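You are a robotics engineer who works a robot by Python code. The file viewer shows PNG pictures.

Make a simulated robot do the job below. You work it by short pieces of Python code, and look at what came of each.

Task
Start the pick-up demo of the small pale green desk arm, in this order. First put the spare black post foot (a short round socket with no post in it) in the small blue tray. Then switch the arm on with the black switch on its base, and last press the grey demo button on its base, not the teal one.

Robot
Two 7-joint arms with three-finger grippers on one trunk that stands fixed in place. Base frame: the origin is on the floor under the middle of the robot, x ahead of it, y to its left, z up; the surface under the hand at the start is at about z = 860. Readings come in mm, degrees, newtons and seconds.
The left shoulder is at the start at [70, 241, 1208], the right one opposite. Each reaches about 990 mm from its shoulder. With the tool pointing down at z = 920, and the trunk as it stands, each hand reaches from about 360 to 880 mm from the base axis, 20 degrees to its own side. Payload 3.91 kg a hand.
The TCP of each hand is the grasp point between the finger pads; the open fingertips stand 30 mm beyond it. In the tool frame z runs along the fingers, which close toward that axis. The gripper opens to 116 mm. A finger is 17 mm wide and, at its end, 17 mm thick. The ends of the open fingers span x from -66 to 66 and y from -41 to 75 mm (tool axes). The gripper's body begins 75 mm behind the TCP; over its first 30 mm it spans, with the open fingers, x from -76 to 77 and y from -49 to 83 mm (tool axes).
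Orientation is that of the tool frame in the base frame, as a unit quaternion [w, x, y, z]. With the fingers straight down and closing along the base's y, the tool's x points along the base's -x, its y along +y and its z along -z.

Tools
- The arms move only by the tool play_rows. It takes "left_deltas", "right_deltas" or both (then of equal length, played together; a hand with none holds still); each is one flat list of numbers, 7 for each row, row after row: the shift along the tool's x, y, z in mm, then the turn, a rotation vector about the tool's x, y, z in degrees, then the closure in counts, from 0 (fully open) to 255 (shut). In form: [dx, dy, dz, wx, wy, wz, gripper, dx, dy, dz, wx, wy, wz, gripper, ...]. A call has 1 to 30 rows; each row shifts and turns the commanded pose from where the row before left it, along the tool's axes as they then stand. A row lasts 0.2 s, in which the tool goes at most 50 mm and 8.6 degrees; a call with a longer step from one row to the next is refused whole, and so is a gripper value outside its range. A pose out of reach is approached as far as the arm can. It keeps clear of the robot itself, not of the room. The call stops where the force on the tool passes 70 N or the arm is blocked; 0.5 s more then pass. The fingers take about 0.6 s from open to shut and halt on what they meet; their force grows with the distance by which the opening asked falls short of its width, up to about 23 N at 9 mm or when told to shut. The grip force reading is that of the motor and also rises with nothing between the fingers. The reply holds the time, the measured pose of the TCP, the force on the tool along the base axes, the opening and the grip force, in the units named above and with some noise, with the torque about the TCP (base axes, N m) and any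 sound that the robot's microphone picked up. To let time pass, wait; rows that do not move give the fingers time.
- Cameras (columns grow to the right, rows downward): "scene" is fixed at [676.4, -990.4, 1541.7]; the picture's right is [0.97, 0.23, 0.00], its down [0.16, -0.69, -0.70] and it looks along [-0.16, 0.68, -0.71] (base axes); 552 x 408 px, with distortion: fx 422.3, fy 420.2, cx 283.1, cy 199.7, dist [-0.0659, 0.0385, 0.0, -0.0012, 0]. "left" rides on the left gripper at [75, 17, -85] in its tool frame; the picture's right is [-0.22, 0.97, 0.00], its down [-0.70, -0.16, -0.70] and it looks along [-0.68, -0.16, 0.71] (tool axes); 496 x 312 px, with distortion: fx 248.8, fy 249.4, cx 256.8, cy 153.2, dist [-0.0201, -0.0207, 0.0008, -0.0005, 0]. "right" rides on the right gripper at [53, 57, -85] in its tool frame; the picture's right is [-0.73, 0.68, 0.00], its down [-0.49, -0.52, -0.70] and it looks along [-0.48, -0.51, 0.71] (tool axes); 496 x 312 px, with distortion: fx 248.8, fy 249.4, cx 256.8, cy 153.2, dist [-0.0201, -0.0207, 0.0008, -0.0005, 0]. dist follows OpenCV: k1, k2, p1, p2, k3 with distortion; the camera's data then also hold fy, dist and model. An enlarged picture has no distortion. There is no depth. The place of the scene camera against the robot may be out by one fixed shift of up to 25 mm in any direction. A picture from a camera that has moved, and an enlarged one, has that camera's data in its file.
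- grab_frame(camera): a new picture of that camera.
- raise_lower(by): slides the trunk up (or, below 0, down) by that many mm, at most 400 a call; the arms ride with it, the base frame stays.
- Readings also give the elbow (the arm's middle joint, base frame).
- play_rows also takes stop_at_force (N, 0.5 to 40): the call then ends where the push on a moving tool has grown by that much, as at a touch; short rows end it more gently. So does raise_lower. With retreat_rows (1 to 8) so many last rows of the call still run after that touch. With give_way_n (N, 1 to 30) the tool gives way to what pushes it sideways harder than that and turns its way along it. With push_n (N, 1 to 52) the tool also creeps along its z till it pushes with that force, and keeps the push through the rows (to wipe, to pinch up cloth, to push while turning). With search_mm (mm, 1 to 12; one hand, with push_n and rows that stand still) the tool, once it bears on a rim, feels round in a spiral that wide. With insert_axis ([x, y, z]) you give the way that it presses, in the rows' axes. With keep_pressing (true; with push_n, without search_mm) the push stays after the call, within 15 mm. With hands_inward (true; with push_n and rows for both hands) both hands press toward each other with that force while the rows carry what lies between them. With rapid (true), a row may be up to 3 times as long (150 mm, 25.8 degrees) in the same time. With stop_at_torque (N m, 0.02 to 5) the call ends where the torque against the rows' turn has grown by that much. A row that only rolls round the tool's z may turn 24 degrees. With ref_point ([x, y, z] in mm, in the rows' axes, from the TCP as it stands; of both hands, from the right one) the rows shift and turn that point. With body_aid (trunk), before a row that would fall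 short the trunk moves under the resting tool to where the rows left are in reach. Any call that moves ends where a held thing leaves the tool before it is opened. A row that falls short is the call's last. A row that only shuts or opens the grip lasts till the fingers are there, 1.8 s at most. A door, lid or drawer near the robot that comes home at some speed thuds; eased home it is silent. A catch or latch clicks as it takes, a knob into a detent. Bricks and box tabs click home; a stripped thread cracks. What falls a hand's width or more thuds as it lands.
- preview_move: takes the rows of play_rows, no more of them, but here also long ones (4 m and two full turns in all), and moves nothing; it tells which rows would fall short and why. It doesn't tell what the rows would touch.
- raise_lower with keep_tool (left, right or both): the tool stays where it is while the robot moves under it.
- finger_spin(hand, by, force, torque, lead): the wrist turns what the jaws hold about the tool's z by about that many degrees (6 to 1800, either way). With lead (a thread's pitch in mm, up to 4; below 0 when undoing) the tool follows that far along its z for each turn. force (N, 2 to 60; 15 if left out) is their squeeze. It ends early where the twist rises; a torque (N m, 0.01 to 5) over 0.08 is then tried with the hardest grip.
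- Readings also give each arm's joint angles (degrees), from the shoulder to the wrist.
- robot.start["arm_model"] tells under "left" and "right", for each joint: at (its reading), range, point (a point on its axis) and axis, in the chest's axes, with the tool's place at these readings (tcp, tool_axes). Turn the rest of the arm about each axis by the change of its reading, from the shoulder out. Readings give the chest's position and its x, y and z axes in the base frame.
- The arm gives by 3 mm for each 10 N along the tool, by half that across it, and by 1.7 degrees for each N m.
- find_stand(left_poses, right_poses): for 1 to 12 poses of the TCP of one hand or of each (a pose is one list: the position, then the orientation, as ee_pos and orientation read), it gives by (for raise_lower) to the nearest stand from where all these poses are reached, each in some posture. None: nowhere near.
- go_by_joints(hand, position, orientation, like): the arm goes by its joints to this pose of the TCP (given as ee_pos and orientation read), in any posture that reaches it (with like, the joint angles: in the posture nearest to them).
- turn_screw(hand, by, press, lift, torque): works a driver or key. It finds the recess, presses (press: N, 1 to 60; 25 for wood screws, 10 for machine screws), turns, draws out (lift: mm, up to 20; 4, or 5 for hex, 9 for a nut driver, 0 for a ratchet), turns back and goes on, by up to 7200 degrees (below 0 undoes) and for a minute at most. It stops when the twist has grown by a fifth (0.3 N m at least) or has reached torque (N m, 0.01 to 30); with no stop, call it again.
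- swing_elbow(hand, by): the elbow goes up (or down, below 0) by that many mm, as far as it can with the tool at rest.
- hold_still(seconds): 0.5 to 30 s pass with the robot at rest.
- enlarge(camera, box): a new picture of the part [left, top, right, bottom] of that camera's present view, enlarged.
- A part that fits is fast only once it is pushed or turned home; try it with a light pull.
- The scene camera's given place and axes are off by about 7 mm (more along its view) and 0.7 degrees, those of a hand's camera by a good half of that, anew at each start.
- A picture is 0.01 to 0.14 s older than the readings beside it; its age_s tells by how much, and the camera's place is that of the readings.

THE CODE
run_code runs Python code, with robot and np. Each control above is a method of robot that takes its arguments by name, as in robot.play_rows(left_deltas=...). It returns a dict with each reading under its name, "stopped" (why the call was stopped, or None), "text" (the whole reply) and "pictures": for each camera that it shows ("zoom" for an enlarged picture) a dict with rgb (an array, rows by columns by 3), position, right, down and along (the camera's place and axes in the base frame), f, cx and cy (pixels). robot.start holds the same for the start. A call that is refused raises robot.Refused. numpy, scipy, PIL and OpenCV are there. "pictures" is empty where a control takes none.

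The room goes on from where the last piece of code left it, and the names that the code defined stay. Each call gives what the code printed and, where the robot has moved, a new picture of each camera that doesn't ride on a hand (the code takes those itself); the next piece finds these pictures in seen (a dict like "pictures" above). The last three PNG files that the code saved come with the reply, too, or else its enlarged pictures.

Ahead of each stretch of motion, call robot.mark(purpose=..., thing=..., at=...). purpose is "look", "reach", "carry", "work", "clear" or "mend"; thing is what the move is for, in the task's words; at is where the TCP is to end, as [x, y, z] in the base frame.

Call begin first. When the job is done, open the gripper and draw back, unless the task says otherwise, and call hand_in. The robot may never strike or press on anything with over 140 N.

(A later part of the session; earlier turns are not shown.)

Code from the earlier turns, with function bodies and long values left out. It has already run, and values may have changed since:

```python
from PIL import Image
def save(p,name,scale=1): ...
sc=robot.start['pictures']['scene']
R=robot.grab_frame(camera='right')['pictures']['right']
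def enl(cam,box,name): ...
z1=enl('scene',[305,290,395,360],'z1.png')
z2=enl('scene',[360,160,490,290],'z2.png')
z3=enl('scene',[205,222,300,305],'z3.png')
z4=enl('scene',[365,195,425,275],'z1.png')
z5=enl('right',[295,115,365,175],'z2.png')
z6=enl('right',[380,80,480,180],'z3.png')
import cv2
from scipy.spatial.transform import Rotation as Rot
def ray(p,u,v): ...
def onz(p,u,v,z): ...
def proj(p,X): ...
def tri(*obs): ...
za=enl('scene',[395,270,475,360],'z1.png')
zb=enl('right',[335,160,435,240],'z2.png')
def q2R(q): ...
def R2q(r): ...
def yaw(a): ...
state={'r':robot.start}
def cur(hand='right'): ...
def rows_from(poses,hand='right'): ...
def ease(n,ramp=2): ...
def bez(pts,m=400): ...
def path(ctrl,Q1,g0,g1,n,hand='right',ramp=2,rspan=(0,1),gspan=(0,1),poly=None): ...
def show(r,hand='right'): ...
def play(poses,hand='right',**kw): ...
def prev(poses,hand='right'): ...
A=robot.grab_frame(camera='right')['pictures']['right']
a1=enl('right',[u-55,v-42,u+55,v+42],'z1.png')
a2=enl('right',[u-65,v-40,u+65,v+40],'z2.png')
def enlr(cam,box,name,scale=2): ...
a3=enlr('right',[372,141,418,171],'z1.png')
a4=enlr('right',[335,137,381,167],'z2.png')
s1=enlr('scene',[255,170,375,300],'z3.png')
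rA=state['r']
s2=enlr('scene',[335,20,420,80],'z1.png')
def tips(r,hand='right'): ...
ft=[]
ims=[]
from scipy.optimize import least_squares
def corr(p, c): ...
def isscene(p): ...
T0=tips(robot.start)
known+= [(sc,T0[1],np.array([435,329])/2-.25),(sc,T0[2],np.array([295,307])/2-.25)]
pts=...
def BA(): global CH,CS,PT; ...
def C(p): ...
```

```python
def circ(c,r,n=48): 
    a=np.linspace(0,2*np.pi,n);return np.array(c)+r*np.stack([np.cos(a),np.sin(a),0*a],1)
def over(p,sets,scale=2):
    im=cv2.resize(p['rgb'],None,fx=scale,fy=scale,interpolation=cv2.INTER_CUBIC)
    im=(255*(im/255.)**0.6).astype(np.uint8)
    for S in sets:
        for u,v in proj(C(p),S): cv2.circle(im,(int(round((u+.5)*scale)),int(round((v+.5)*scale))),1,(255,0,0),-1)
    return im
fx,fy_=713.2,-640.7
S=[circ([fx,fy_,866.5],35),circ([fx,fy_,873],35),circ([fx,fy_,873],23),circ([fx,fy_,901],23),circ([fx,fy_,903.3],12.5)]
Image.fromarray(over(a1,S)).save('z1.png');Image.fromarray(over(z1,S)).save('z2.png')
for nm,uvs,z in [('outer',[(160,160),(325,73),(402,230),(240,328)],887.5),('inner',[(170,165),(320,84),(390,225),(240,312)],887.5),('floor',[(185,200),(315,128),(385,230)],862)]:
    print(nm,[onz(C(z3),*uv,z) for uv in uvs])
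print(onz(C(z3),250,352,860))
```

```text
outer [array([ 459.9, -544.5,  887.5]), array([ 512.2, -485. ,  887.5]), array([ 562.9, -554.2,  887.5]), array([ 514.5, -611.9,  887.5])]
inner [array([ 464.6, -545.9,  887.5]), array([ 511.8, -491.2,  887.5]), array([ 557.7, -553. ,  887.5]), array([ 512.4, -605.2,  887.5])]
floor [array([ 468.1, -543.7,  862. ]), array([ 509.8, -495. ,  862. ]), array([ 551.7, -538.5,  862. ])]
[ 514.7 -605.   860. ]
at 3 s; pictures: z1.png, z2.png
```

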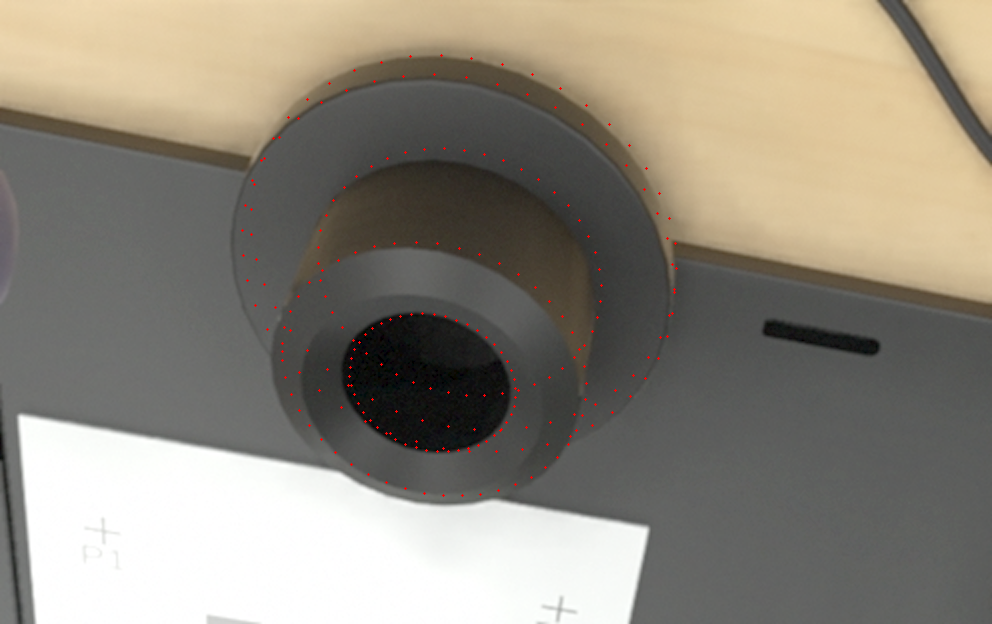

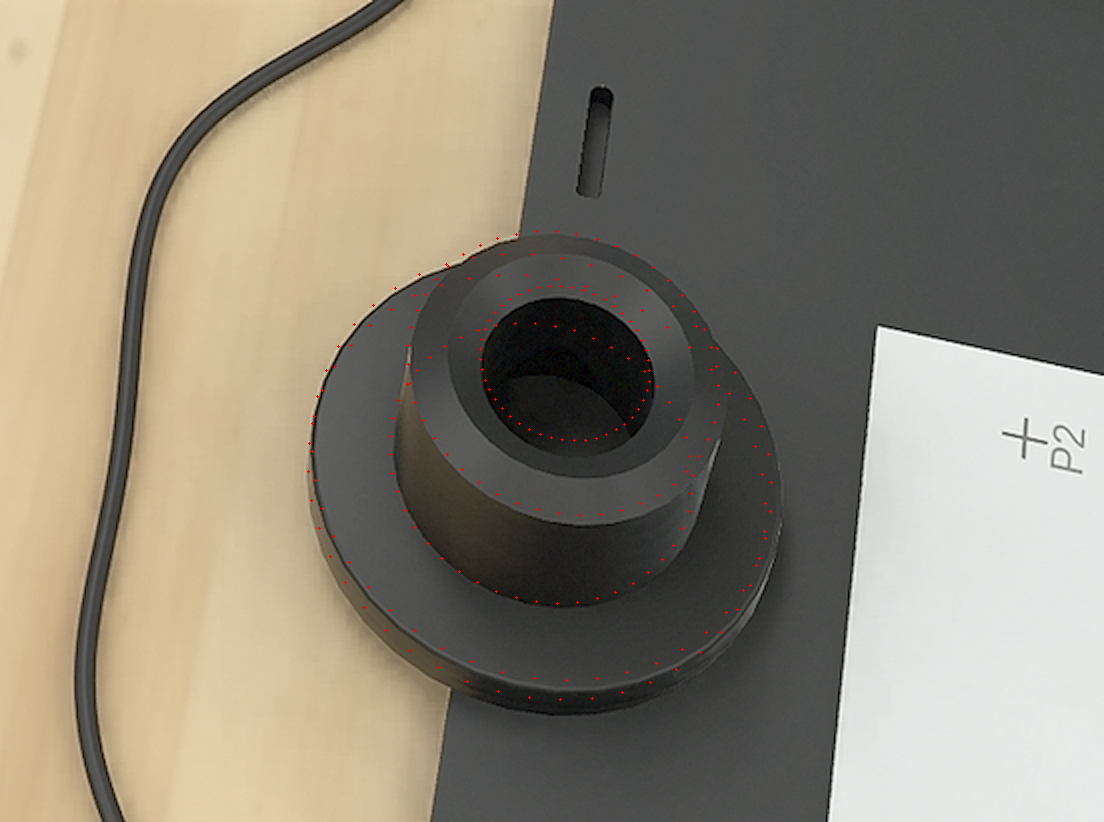

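```python
F=np.array([713.7,-641.7,907.])
robot.mark(purpose='reach',thing='spare black post foot',at=F.tolist())
r=play(path([F+[0,0,105],F+[0,0,80],F],yaw(60),20,90,9,gspan=(0,.6),ramp=3))
p,_=cur()
if r['stopped'] is None and np.linalg.norm(p-F)<4 and np.linalg.norm(r['right_ft_force'])<4:
    B=robot.grab_frame(camera='right')['pictures']['right'];save(B,'z1.png',2)
    r=robot.play_rows(right_deltas=[0,0,0,0,0,0,200]);state['r']=r;show(r)
B2=robot.grab_frame(camera='right')['pictures']['right'];save(B2,'r.png',2)
s3=enlr('scene',[300,260,410,360],'z2.png')
```

```text
t 5.5 stopped None
  ee_pos [717.9, -642.7, 907.8]
  orientation [0.003, -0.499, 0.867, 0.002]
  ft_force [-0.2, -0.2, 0.1]
  ft_torque [0.01, 0.02, 0.0]
  opening [75.5]
  gripper_force [0.1]
  joint angles [96.3, 30.3, -11.4, 21.0, 35.0, -88.6, -67.6]
  elbow [388.7, -432.8, 1211.4]
right joints allow a turn about the tool's z of: [240.0, -100.0]
z2.png 1689.1
at 5 s; pictures: scene, r.png, z2.png
```

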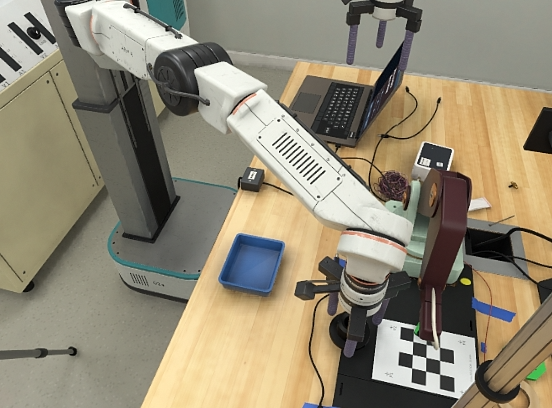

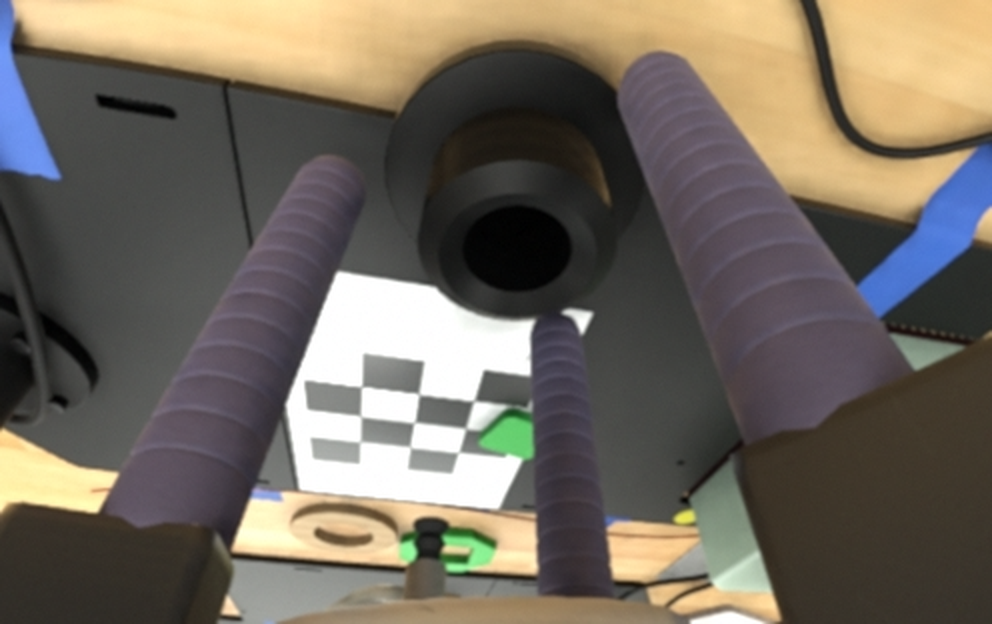

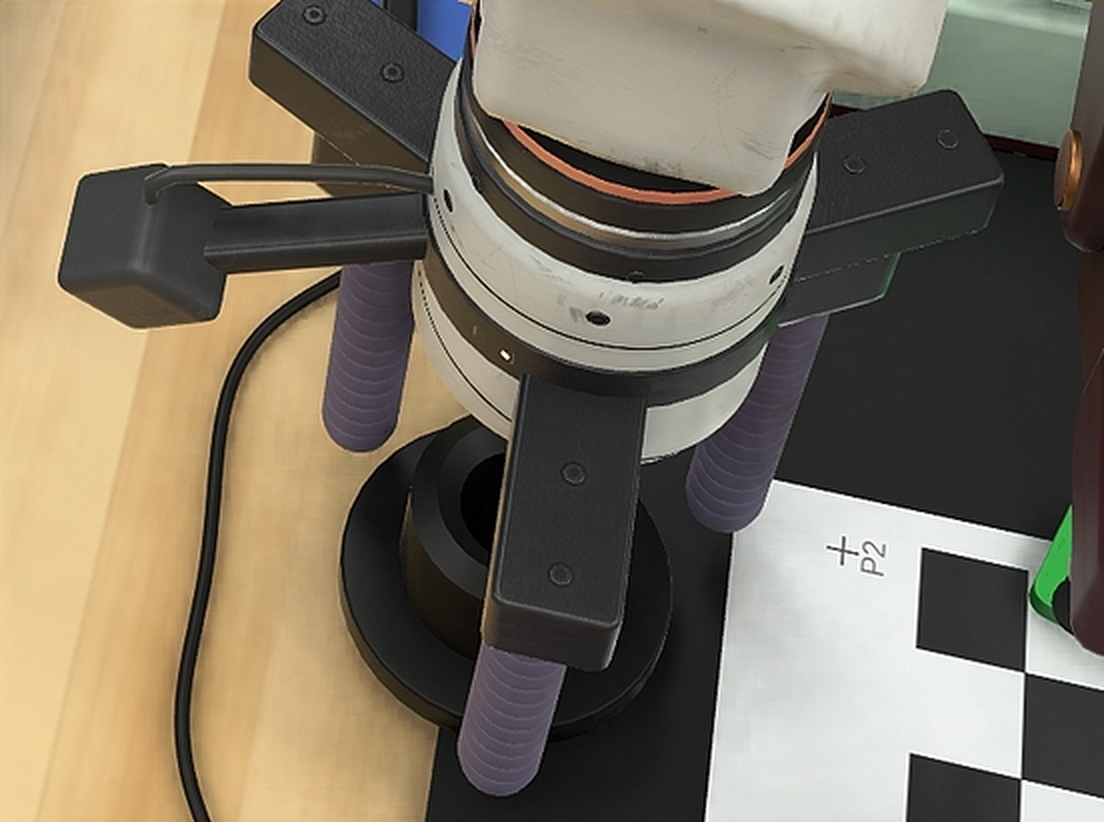

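```python
rB=state['r']
pts['foot'].append((B2,516/2-.25,248/2-.25))
pts['paper'].append((B2,594/2-.25,311/2-.25))
pts['hole'].append((B2,681/2-.25,462/2-.25))
for T,uv in zip(tips(rB),[(360,413),(724,492),(502,751)]): known.append((s3,T,np.array(uv)/2))
BA()
print(onz(C(B2),516/2-.25,248/2-.25,901.5))
g=robot.grab_frame(camera='right');print(g['text'])
```

```text
cs [-3.71, 1.63, -25.95, -0.31, 0.05, -0.68] ch [-0.23, -1.55, 1.26, -0.83, -0.09, 0.08] rms 2.954572816771442 max 20.303931928807224
foot [ 713.1 -641.9  905.9] [0.7 0.5 1. ]
paper [ 762.7 -603.5  870. ] [0.8 0.6 1.2]
paper2 [ 762.6 -716.4  871.2] [1.2 0.7 1.5]
slot [ 715.5 -581.1  869.7] [0.7 0.6 1.2]
led [ 768.7 -362.3  917.5] [1.  1.9 1.7]
matc [ 706.2 -443.3  870. ] [0.9 1.6 2.1]
hole [ 791.5 -525.6  875. ] [0.9 0.8 1.1]
wpin [ 806.3 -592.   990.9] [0.8 0.7 1. ]
epin [ 798.6 -503.7 1097.8] [0.9 1.3 1.2]
tr1 [ 464.4 -608.5  888.3] [0.8 0.9 1.6]
tr2 [ 561.  -608.7  890.4] [0.7 0.9 1.6]
tr3 [ 559.9 -492.3  891.5] [0.7 1.1 1.6]
grey [ 745.1 -448.2  891.7] [1.  1.4 1.7]
teal [ 745.6 -411.6  890.6] [1.  1.6 1.9]
[ 710.7 -642.8  901.5]
taken
at 5 s; pictures: none, as the robot has not moved
```

```python
pts['hole'].pop()
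BA()
print(onz(C(B2),516/2-.25,248/2-.25,901.5))
fx,fy_=713.2,-641.5
S=[circ([fx,fy_,866.5],35),circ([fx,fy_,873],35),circ([fx,fy_,873],23),circ([fx,fy_,901],23),circ([fx,fy_,901.5],12.5)]
Image.fromarray(over(B2,S)).save('z1.png')
```

```text
cs [-0.31, 3.42, -26.55, -0.19, -0.22, -0.54] ch [-0.97, 0.69, 1.48, -0.03, 0.09, 0.24] rms 0.5947865666562763 max 1.8125698058321165
foot [ 713.3 -640.9  902.3] [0.7 0.5 1.1]
paper [ 762.9 -602.   865.8] [0.8 0.6 1.2]
paper2 [ 763.  -715.9  865.7] [1.2 0.7 1.5]
slot [ 715.4 -579.3  865.4] [0.7 0.6 1.2]
led [ 768.2 -361.2  915.3] [1.  1.9 1.8]
matc [ 705.4 -441.9  867.4] [0.9 1.6 2.1]
hole [ 790.3 -518.9  865.1] [0.9 0.8 1.3]
wpin [ 806.7 -590.8  987.5] [0.8 0.7 1. ]
epin [ 799.2 -503.3 1096.1] [0.9 1.3 1.2]
tr1 [ 462.8 -606.7  885.1] [0.8 0.9 1.6]
tr2 [ 559.9 -606.7  886.7] [0.7 0.9 1.6]
tr3 [ 558.9 -490.   888.5] [0.7 1.1 1.6]
grey [ 744.5 -447.2  889.2] [1.  1.4 1.8]
teal [ 745.  -410.4  888.1] [1.  1.7 1.9]
[ 711.6 -642.9  901.5]
at 5 s; pictures: z1.png
```

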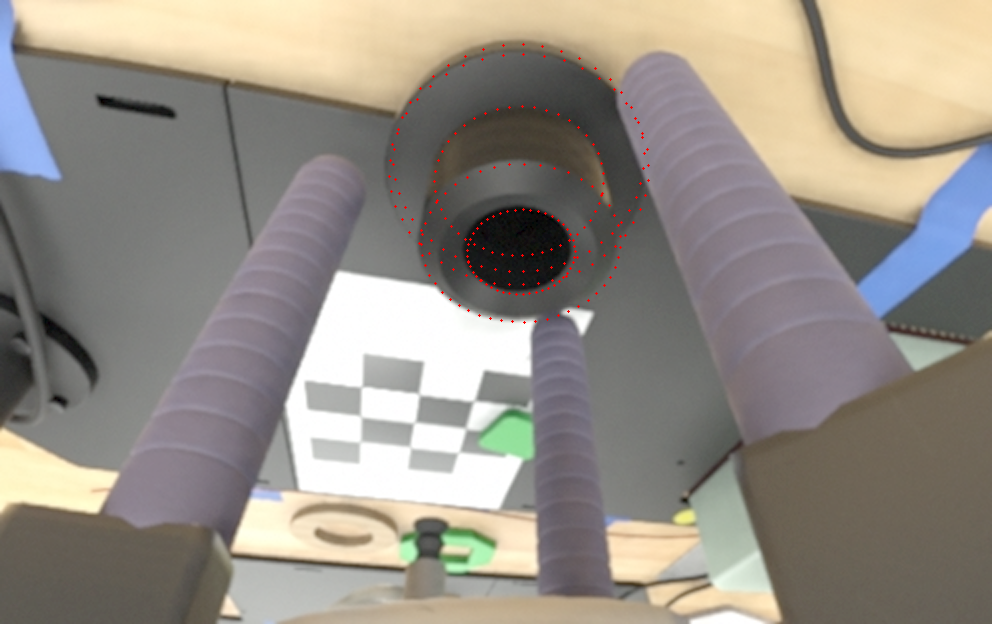

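```python
G=np.array([713.7,-642.3,906.5]);Q=cur()[1]
robot.mark(purpose='reach',thing='spare black post foot',at=G.tolist())
r=play([(G,Q,125),(G,Q,190)])
B3=robot.grab_frame(camera='right')['pictures']['right'];save(B3,'r.png',2)
```

```text
t 6.8 stopped None
  ee_pos [713.3, -643.4, 905.9]
  orientation [0.002, -0.499, 0.866, 0.002]
  ft_force [-0.4, 0.6, 0.0]
  ft_torque [-0.01, 0.01, -0.03]
  opening [45.8]
  gripper_force [22.8]
  joint angles [98.8, 30.0, -12.6, 25.6, 33.7, -85.7, -69.1]
  elbow [388.8, -433.2, 1224.4]
right joints allow a turn about the tool's z of: [240.0, -110.0]
at 7 s; pictures: scene, r.png
```

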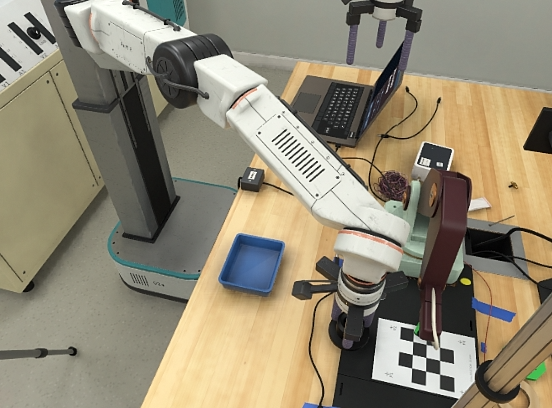

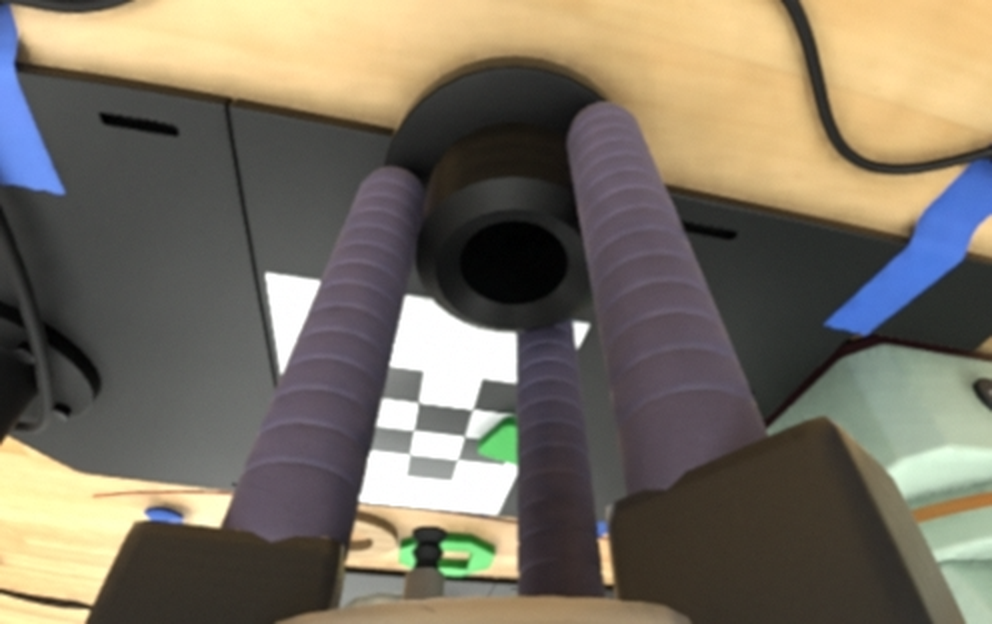

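```python
T=np.array([511.3,-548.4,940.]);p,_=cur()
robot.mark(purpose='carry',thing='spare black post foot',at=[511.3,-548.4,902])
r=play(path([p+[0,0,80],T+[0,0,65],T],yaw(60),190,190,11,ramp=3))
rD=r
D=robot.grab_frame(camera='right')['pictures']['right'];save(D,'r.png',2)
s4=enlr('scene',[205,215,305,305],'z1.png')
print(proj(C(D),[PT['grey'],PT['teal'],[745,-370,890]]))
```

```text
t 9.4 stopped None
  ee_pos [506.7, -545.2, 942.4]
  orientation [0.0, -0.499, 0.866, 0.001]
  ft_force [0.2, -0.8, -1.8]
  ft_torque [0.01, 0.0, -0.01]
  opening [45.8]
  gripper_force [23.3]
  joint angles [141.8, 18.0, -30.6, 102.2, 21.4, -42.7, -91.7]
  elbow [306.2, -370.7, 1462.0]
right joints allow a turn about the tool's z of: [290.0, -150.0]
z1.png 1905.4
[[289.8 257.9]
 [315.3 259.4]
 [342.7 263. ]]
at 9 s; pictures: scene, r.png, z1.png
```

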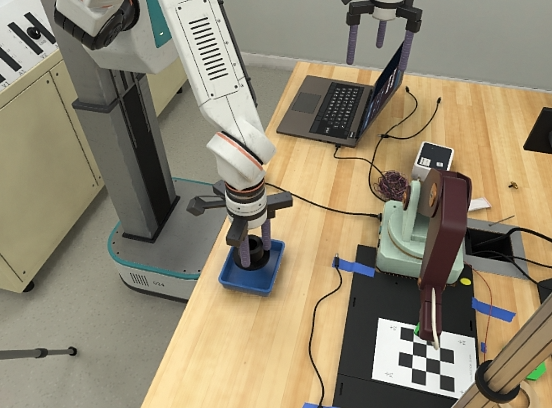

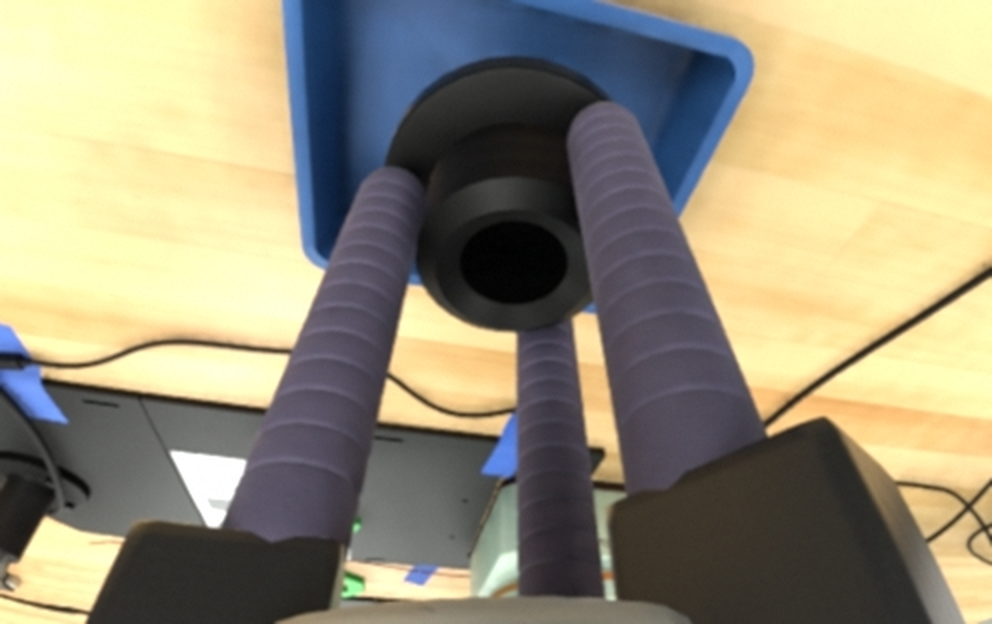

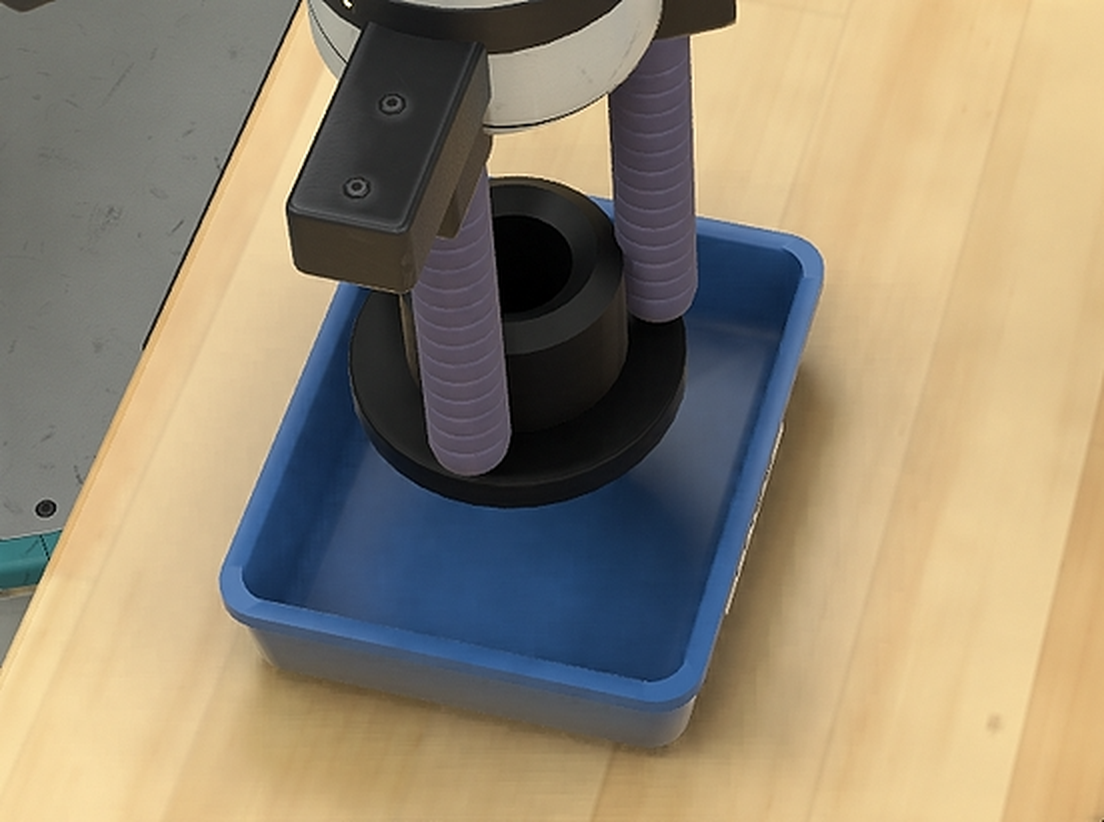

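```python
print(proj(C(s4),tips(rD))*2)
def rect(x0,x1,y0,y1,z):
    t=np.linspace(0,1,30)[:,None];c=np.array([[x0,y0,z],[x1,y0,z],[x1,y1,z],[x0,y1,z],[x0,y0,z]])
    return np.vstack([a*(1-t)+b*t for a,b in zip(c[:-1],c[1:])])
p,_=cur()
S=[rect(459.9,562.9,-611.9,-485,887.5),circ(p-[0,0,40],35)]
Image.fromarray(over(D,S)).save('z1.png');Image.fromarray(over(s4,S)).save('z2.png')
```

```text
[[411.7 225.3]
 [656.9 273.8]
 [467.6 425.2]]
at 9 s; pictures: z1.png, z2.png
```

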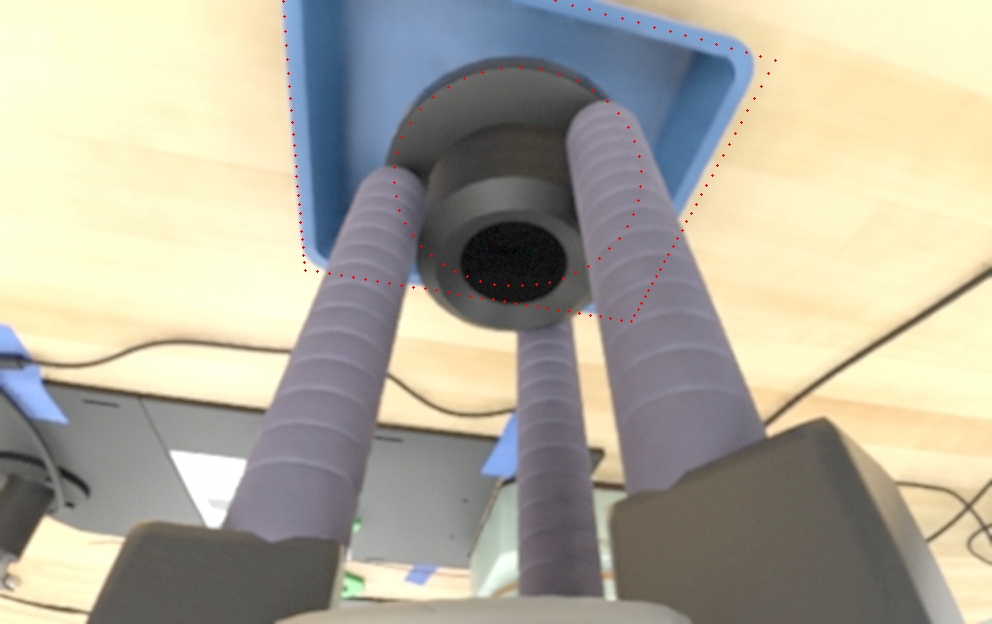

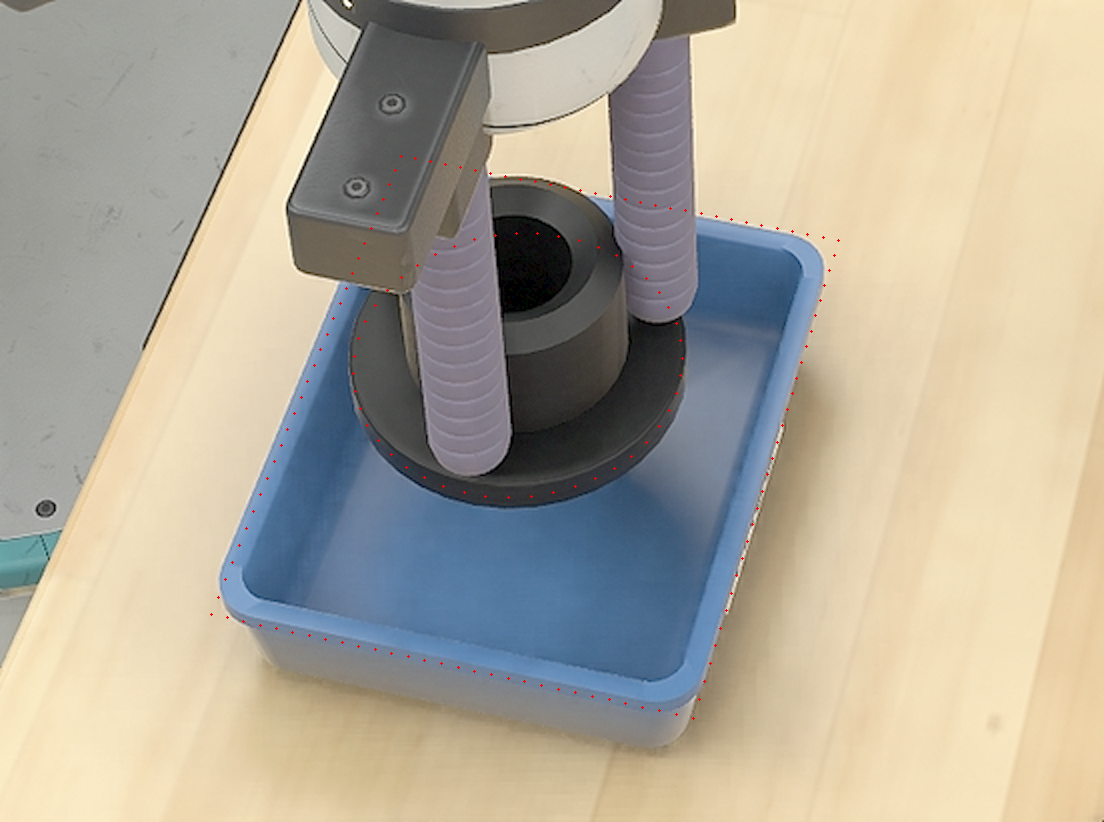

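```python
Q=cur()[1]
poses=[([509.5,-547.5,935],Q,190),([510.7,-548,928],Q,190),([510.7,-548,918],Q,190),([510.7,-548,910],Q,190),([510.7,-548,906],Q,190)]+[([510.7,-548,z],Q,190) for z in np.arange(904,895,-1.3)]
r=play(poses,stop_at_force=4)
s5=enlr('scene',[205,215,305,305],'z1.png')
```

```text
t 11.9 stopped stopped in row 7 (right hand): the force on the tool changed by as much as was asked; the commanded pose now lies on the row's line, as far along as the tool got
  ee_pos [513.0, -549.9, 903.8]
  orientation [0.0, -0.499, 0.866, 0.001]
  ft_force [-0.3, 0.3, -1.1]
  ft_torque [0.0, 0.01, 0.0]
  opening [45.8]
  gripper_force [22.5]
  joint angles [137.1, 20.5, -28.5, 99.9, 20.5, -39.3, -92.6]
  elbow [323.5, -384.3, 1437.1]
right joints allow a turn about the tool's z of: [290.0, -150.0]
stopped in row 7 (right hand): the force on the tool changed by as much as was asked; the commanded pose now lies on the row's line, as far along as the tool got
z1.png 1905.4
at 12 s; pictures: scene, z1.png
```

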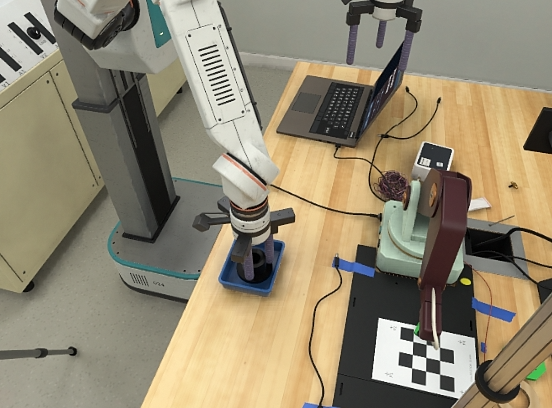

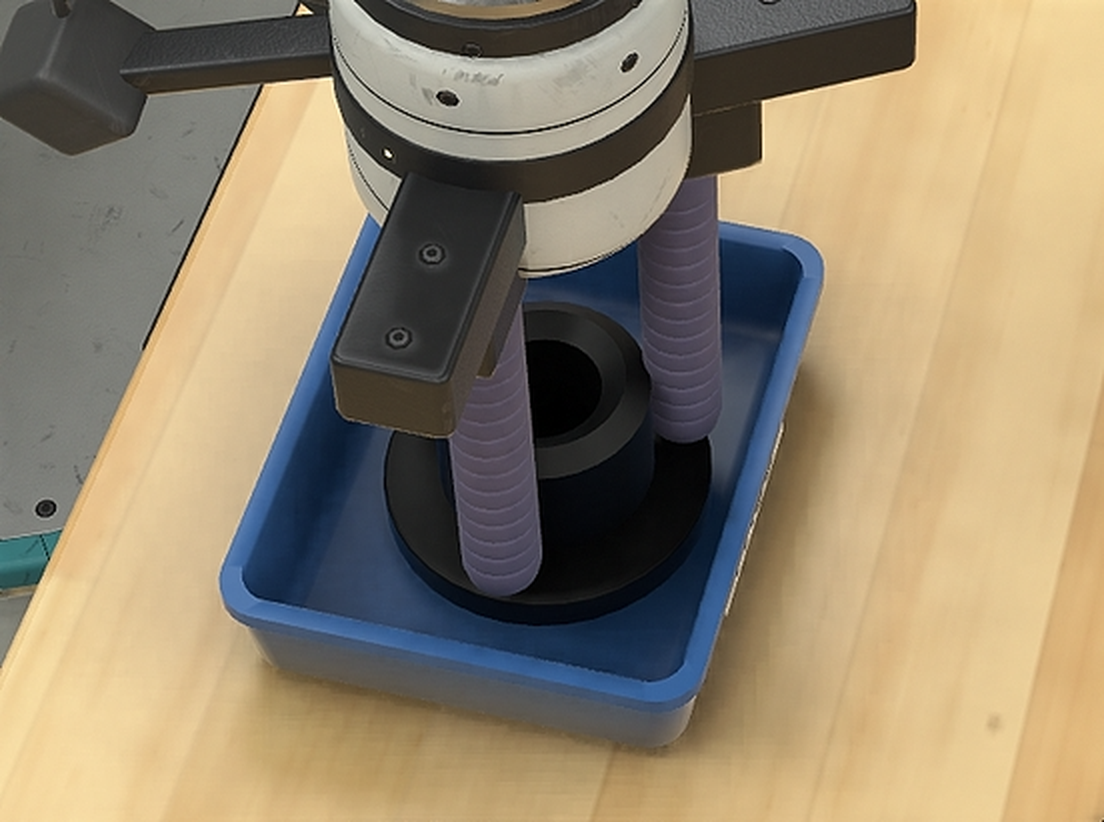

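```python
s6=robot.enlarge(camera='scene',box=[345,190,425,256])['pictures']['zoom'];print(s6['f'])
u,v=proj(C(s6),[745,-372,890])[0];print(u,v)
u0,v0=int(u-70),int(v-60)
im=Image.fromarray((255*(s6['rgb']/255.)**.55).astype(np.uint8)).crop((u0,v0,u0+140,v0+120)).resize((980,840),Image.BICUBIC);im.save('z1.png');print(u0,v0)
def onx(p,u,v,x):
    o,d=ray(p,u,v);return o+d*(x-o[0])/d[0]
for nm,uv in [('top a',(472,365)),('top b',(607,390)),('bot a',(357,239)),('bot b',(482,259)),('I',(523,340)),('O',(456,271)),('jack back top',(655,282)),('jack back top2',(540,262)),('jack front top',(715,208))]:
    print(nm,[onx(C(a3),uv[0]/2,uv[1]/2,x) for x in (741,745,749)])
for nm,uv in [('grey c',(262,259)),('teal c',(757,343)),('grey l',(135,215)),('grey r',(388,300))]:
    print(nm,[onx(C(a4),uv[0]/2,uv[1]/2,x) for x in (744.7,)])
```

```text
2593.4
251.15364282666457 163.59175005699885
181 103
top a [array([ 741. , -378.5,  896. ]), array([ 745. , -373.6,  891.1]), array([ 749. , -368.7,  886.2])]
top b [array([ 741. , -368.3,  896.1]), array([ 745. , -363.2,  891.2]), array([ 749. , -358.1,  886.3])]
bot a [array([ 741. , -382.3,  884.6]), array([ 745. , -377.4,  879.5]), array([ 749. , -372.6,  874.4])]
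bot b [array([ 741. , -372.5,  884.4]), array([ 745. , -367.5,  879.3]), array([ 749. , -362.4,  874.1])]
I [array([ 741. , -373. ,  892.4]), array([ 745. , -368. ,  887.4]), array([ 749. , -362.9,  882.4])]
O [array([ 741. , -375.3,  886.2]), array([ 745. , -370.4,  881.1]), array([ 749. , -365.4,  876. ])]
jack back top [array([ 741. , -358.6,  883.6]), array([ 745. , -353.3,  878.4]), array([ 749. , -348. ,  873.2])]
jack back top2 [array([ 741. , -367.6,  883.6]), array([ 745. , -362.5,  878.4]), array([ 749. , -357.4,  873.3])]
jack front top [array([ 741. , -349.1,  873.9]), array([ 745. , -343.6,  868.6]), array([ 749. , -338.1,  863.2])]
grey c [array([ 744.7, -447. ,  889.6])]
teal c [array([ 744.7, -410.7,  889.4])]
grey l [array([ 744.7, -455.5,  887.4])]
grey r [array([ 744.7, -438.5,  891.6])]
at 12 s; pictures: z1.png
```

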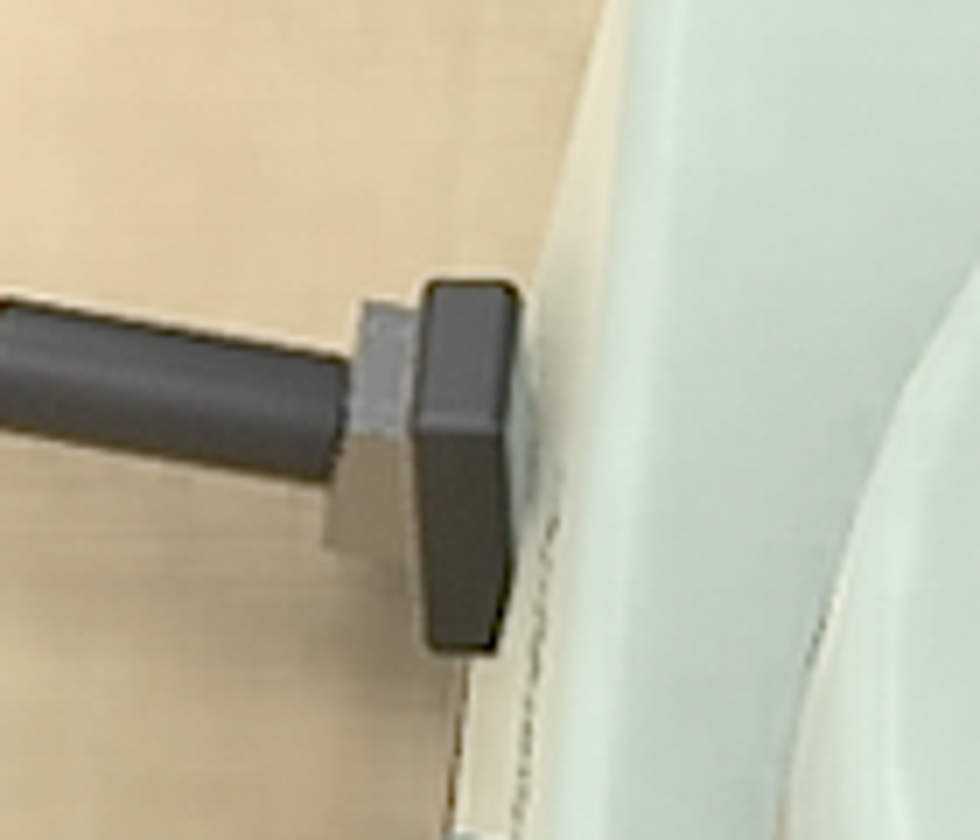

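```python
def cs6(u,v): return (s6,u0+(u+.5)/7-.5,v0+(v+.5)/7-.5)
pts['rk_ta']=[cs6(415,425),(a3,472/2,365/2)]
pts['rk_tb']=[cs6(428,282),(a3,607/2,390/2)]
pts['rk_ba']=[cs6(426,652),(a3,357/2,239/2)]
pts['rk_tba']=[cs6(503,428),(a3,440/2,417/2)]
pts['jack']=[cs6(362,302),(a3,717/2,208/2)]
for T_,uv in zip(tips(rD)[1:],[(656,280),(468,431)]): known.append((s4,T_,np.array(uv)/2))
BA()
print('shoulder pin',tri((C(A),779/2,455/2),(C(z2),205,120)))
print('bracket top',tri((C(A),790/2,527/2),(C(z2),235,85)))
```

```text
cs [0.09, 3.71, -26.3, -0.16, -0.24, -0.51] ch [-0.95, 0.67, 1.48, -0.04, 0.08, 0.25] rms 0.5581830141558023 max 1.8439287522045773
foot [ 713.1 -640.9  902.6] [0.7 0.5 1.1]
paper [ 762.7 -602.   866.1] [0.8 0.6 1.2]
paper2 [ 762.7 -715.8  866.1] [1.1 0.7 1.5]
slot [ 715.2 -579.3  865.8] [0.7 0.6 1.2]
led [ 768.  -361.5  915.6] [1.  1.8 1.7]
matc [ 705.2 -442.2  867.9] [0.9 1.6 2.1]
hole [ 790.  -519.   865.5] [0.9 0.8 1.3]
wpin [ 806.6 -590.8  987.7] [0.8 0.7 1. ]
epin [ 799.1 -503.4 1096.1] [0.9 1.3 1.2]
tr1 [ 462.8 -606.6  885.5] [0.8 0.9 1.6]
tr2 [ 559.9 -606.6  887. ] [0.7 0.9 1.6]
tr3 [ 558.8 -490.   888.9] [0.7 1.1 1.6]
grey [ 744.2 -447.4  889.6] [0.9 1.4 1.8]
teal [ 744.7 -410.7  888.5] [1.  1.6 1.9]
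rk_ta [ 740.4 -379.3  896.9] [1.  1.8 1.9]
rk_tb [ 740.2 -369.4  897.1] [1.  1.9 1.9]
rk_ba [ 743.5 -379.4  881.4] [1.  1.9 2. ]
rk_tba [ 744.5 -379.4  897.8] [1.  1.8 1.9]
jack [ 738.9 -352.   876.8] [1.  2.1 2.2]
shoulder pin (array([ 773.5, -404. ,  986. ]), [0.9, 0.9])
bracket top (array([ 783. , -408.8, 1024.9]), [2.6, 2.6])
at 12 s; pictures: none, as the robot has not moved
```

```python
QP=Rot.from_euler('y',-30,degrees=True)*yaw(30)
print(QP.as_matrix().round(2).tolist())
LEAD=np.array([9.8*np.cos(np.radians(210)),9.8*np.sin(np.radians(210)),21.5])
off=QP.apply(LEAD);print(off)
SW=np.array([740.6-8.5,-374.3,895.5])-off;print(SW)
p,Q=cur()
robot.mark(purpose='clear',thing='spare black post foot',at=[514,-549.5,948])
r=play([(p,Q,137),(p+[0,0,8],Q,137),(p+[0.5,0,26],Q,137),(p+[1,0,44],Q,137)])
W=np.array([672,-415,935.]);p,_=cur()
P2=path([p+[25,25,25],W+[-45,-45,25],W],QP,137,255,9,ramp=2,gspan=(.1,.8))
prev(P2+[(SW-[10,0,0],QP,255),(SW+[4,0,0],QP,255),(SW+[8,-73,-6],QP,255)])
s7=enlr('scene',[205,215,305,305],'z1.png')
```

```text
[[-0.75, -0.43, 0.5], [-0.5, 0.87, -0.0], [-0.43, -0.25, -0.87]]
[ 19.2  -0.  -13.7]
[ 712.9 -374.3  909.2]
t 13.4 stopped None
  ee_pos [513.3, -548.7, 947.0]
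  orientation [0.0, -0.498, 0.867, 0.001]
  ft_force [0.5, 0.5, 0.2]
  ft_torque [0.03, 0.01, 0.01]
  opening [53.6]
  gripper_force [0.1]
  joint angles [141.9, 18.4, -30.2, 100.6, 20.5, -44.3, -90.0]
  elbow [306.0, -372.0, 1465.7]
right joints allow a turn about the tool's z of: [290.0, -150.0]
max step 73.35529974037324 5.851776250974654
every row is in reach
z1.png 1905.4
at 13 s; pictures: scene, z1.png
```

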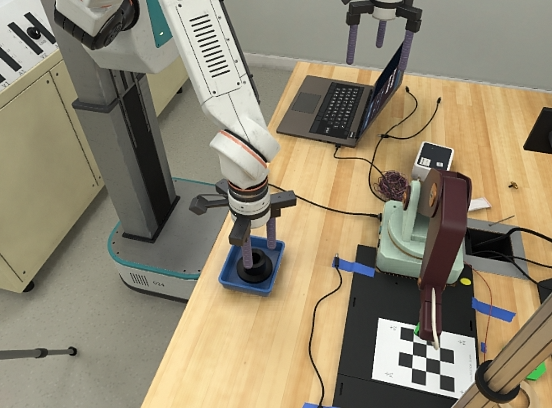

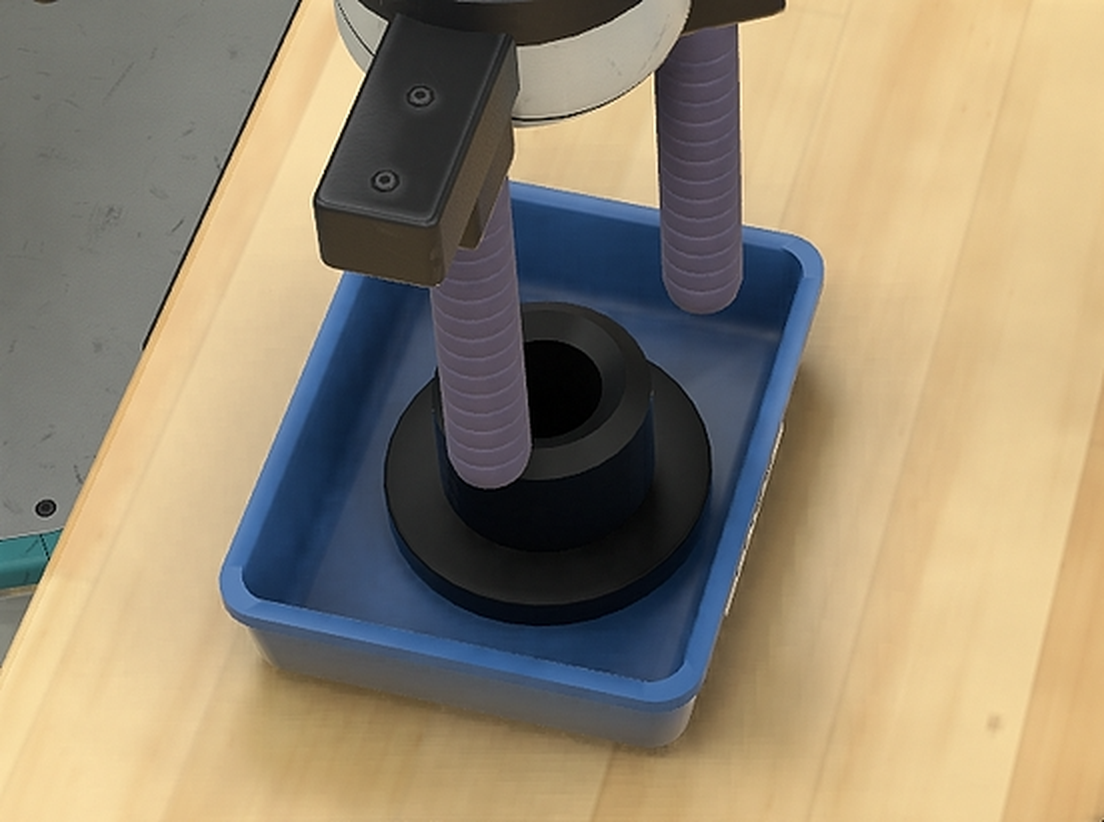

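```python
robot.mark(purpose='reach',thing='black switch on the desk arm base',at=SW.round(1).tolist())
r=play(P2);rE=r
E=robot.grab_frame(camera='right')['pictures']['right'];save(E,'r.png',2)
u,v=proj(C(E),[742,-374,890])[0];print(u,v)
e1=enlr('right',[u-40,v-25,u+40,v+25],'z1.png')
u,v=proj(C(sc),[715,-410,905])[0]
s8=enlr('scene',[u-45,v-33,u+45,v+33],'z2.png')
print(proj(C(e1),[PT[k] for k in ('rk_ta','rk_tb','rk_ba','jack')])*2)
print(proj(C(s8),tips(rE))*2)
```

```text
t 15.7 stopped None
  ee_pos [669.4, -414.8, 936.5]
  orientation [0.25, -0.252, 0.933, -0.066]
  ft_force [0.1, 0.0, 0.6]
  ft_torque [-0.01, 0.0, 0.03]
  opening [8.7]
  gripper_force [22.4]
  joint angles [139.2, 20.8, -9.3, 104.3, 33.6, -4.7, -84.1]
  elbow [318.8, -382.4, 1447.2]
right joints allow a turn about the tool's z of: [290.0, -190.0]
323.0312132770951 101.84677005934594
z1.png 1525.8
z2.png 2560.4
[[434.7 429.5]
 [602.8 391.4]
 [379.4 226.9]
 [821.8   4.3]]
[[322.4 301.4]
 [420.  327.4]
 [305.5 396.5]]
at 17 s; pictures: scene, r.png, z1.png, z2.png
```

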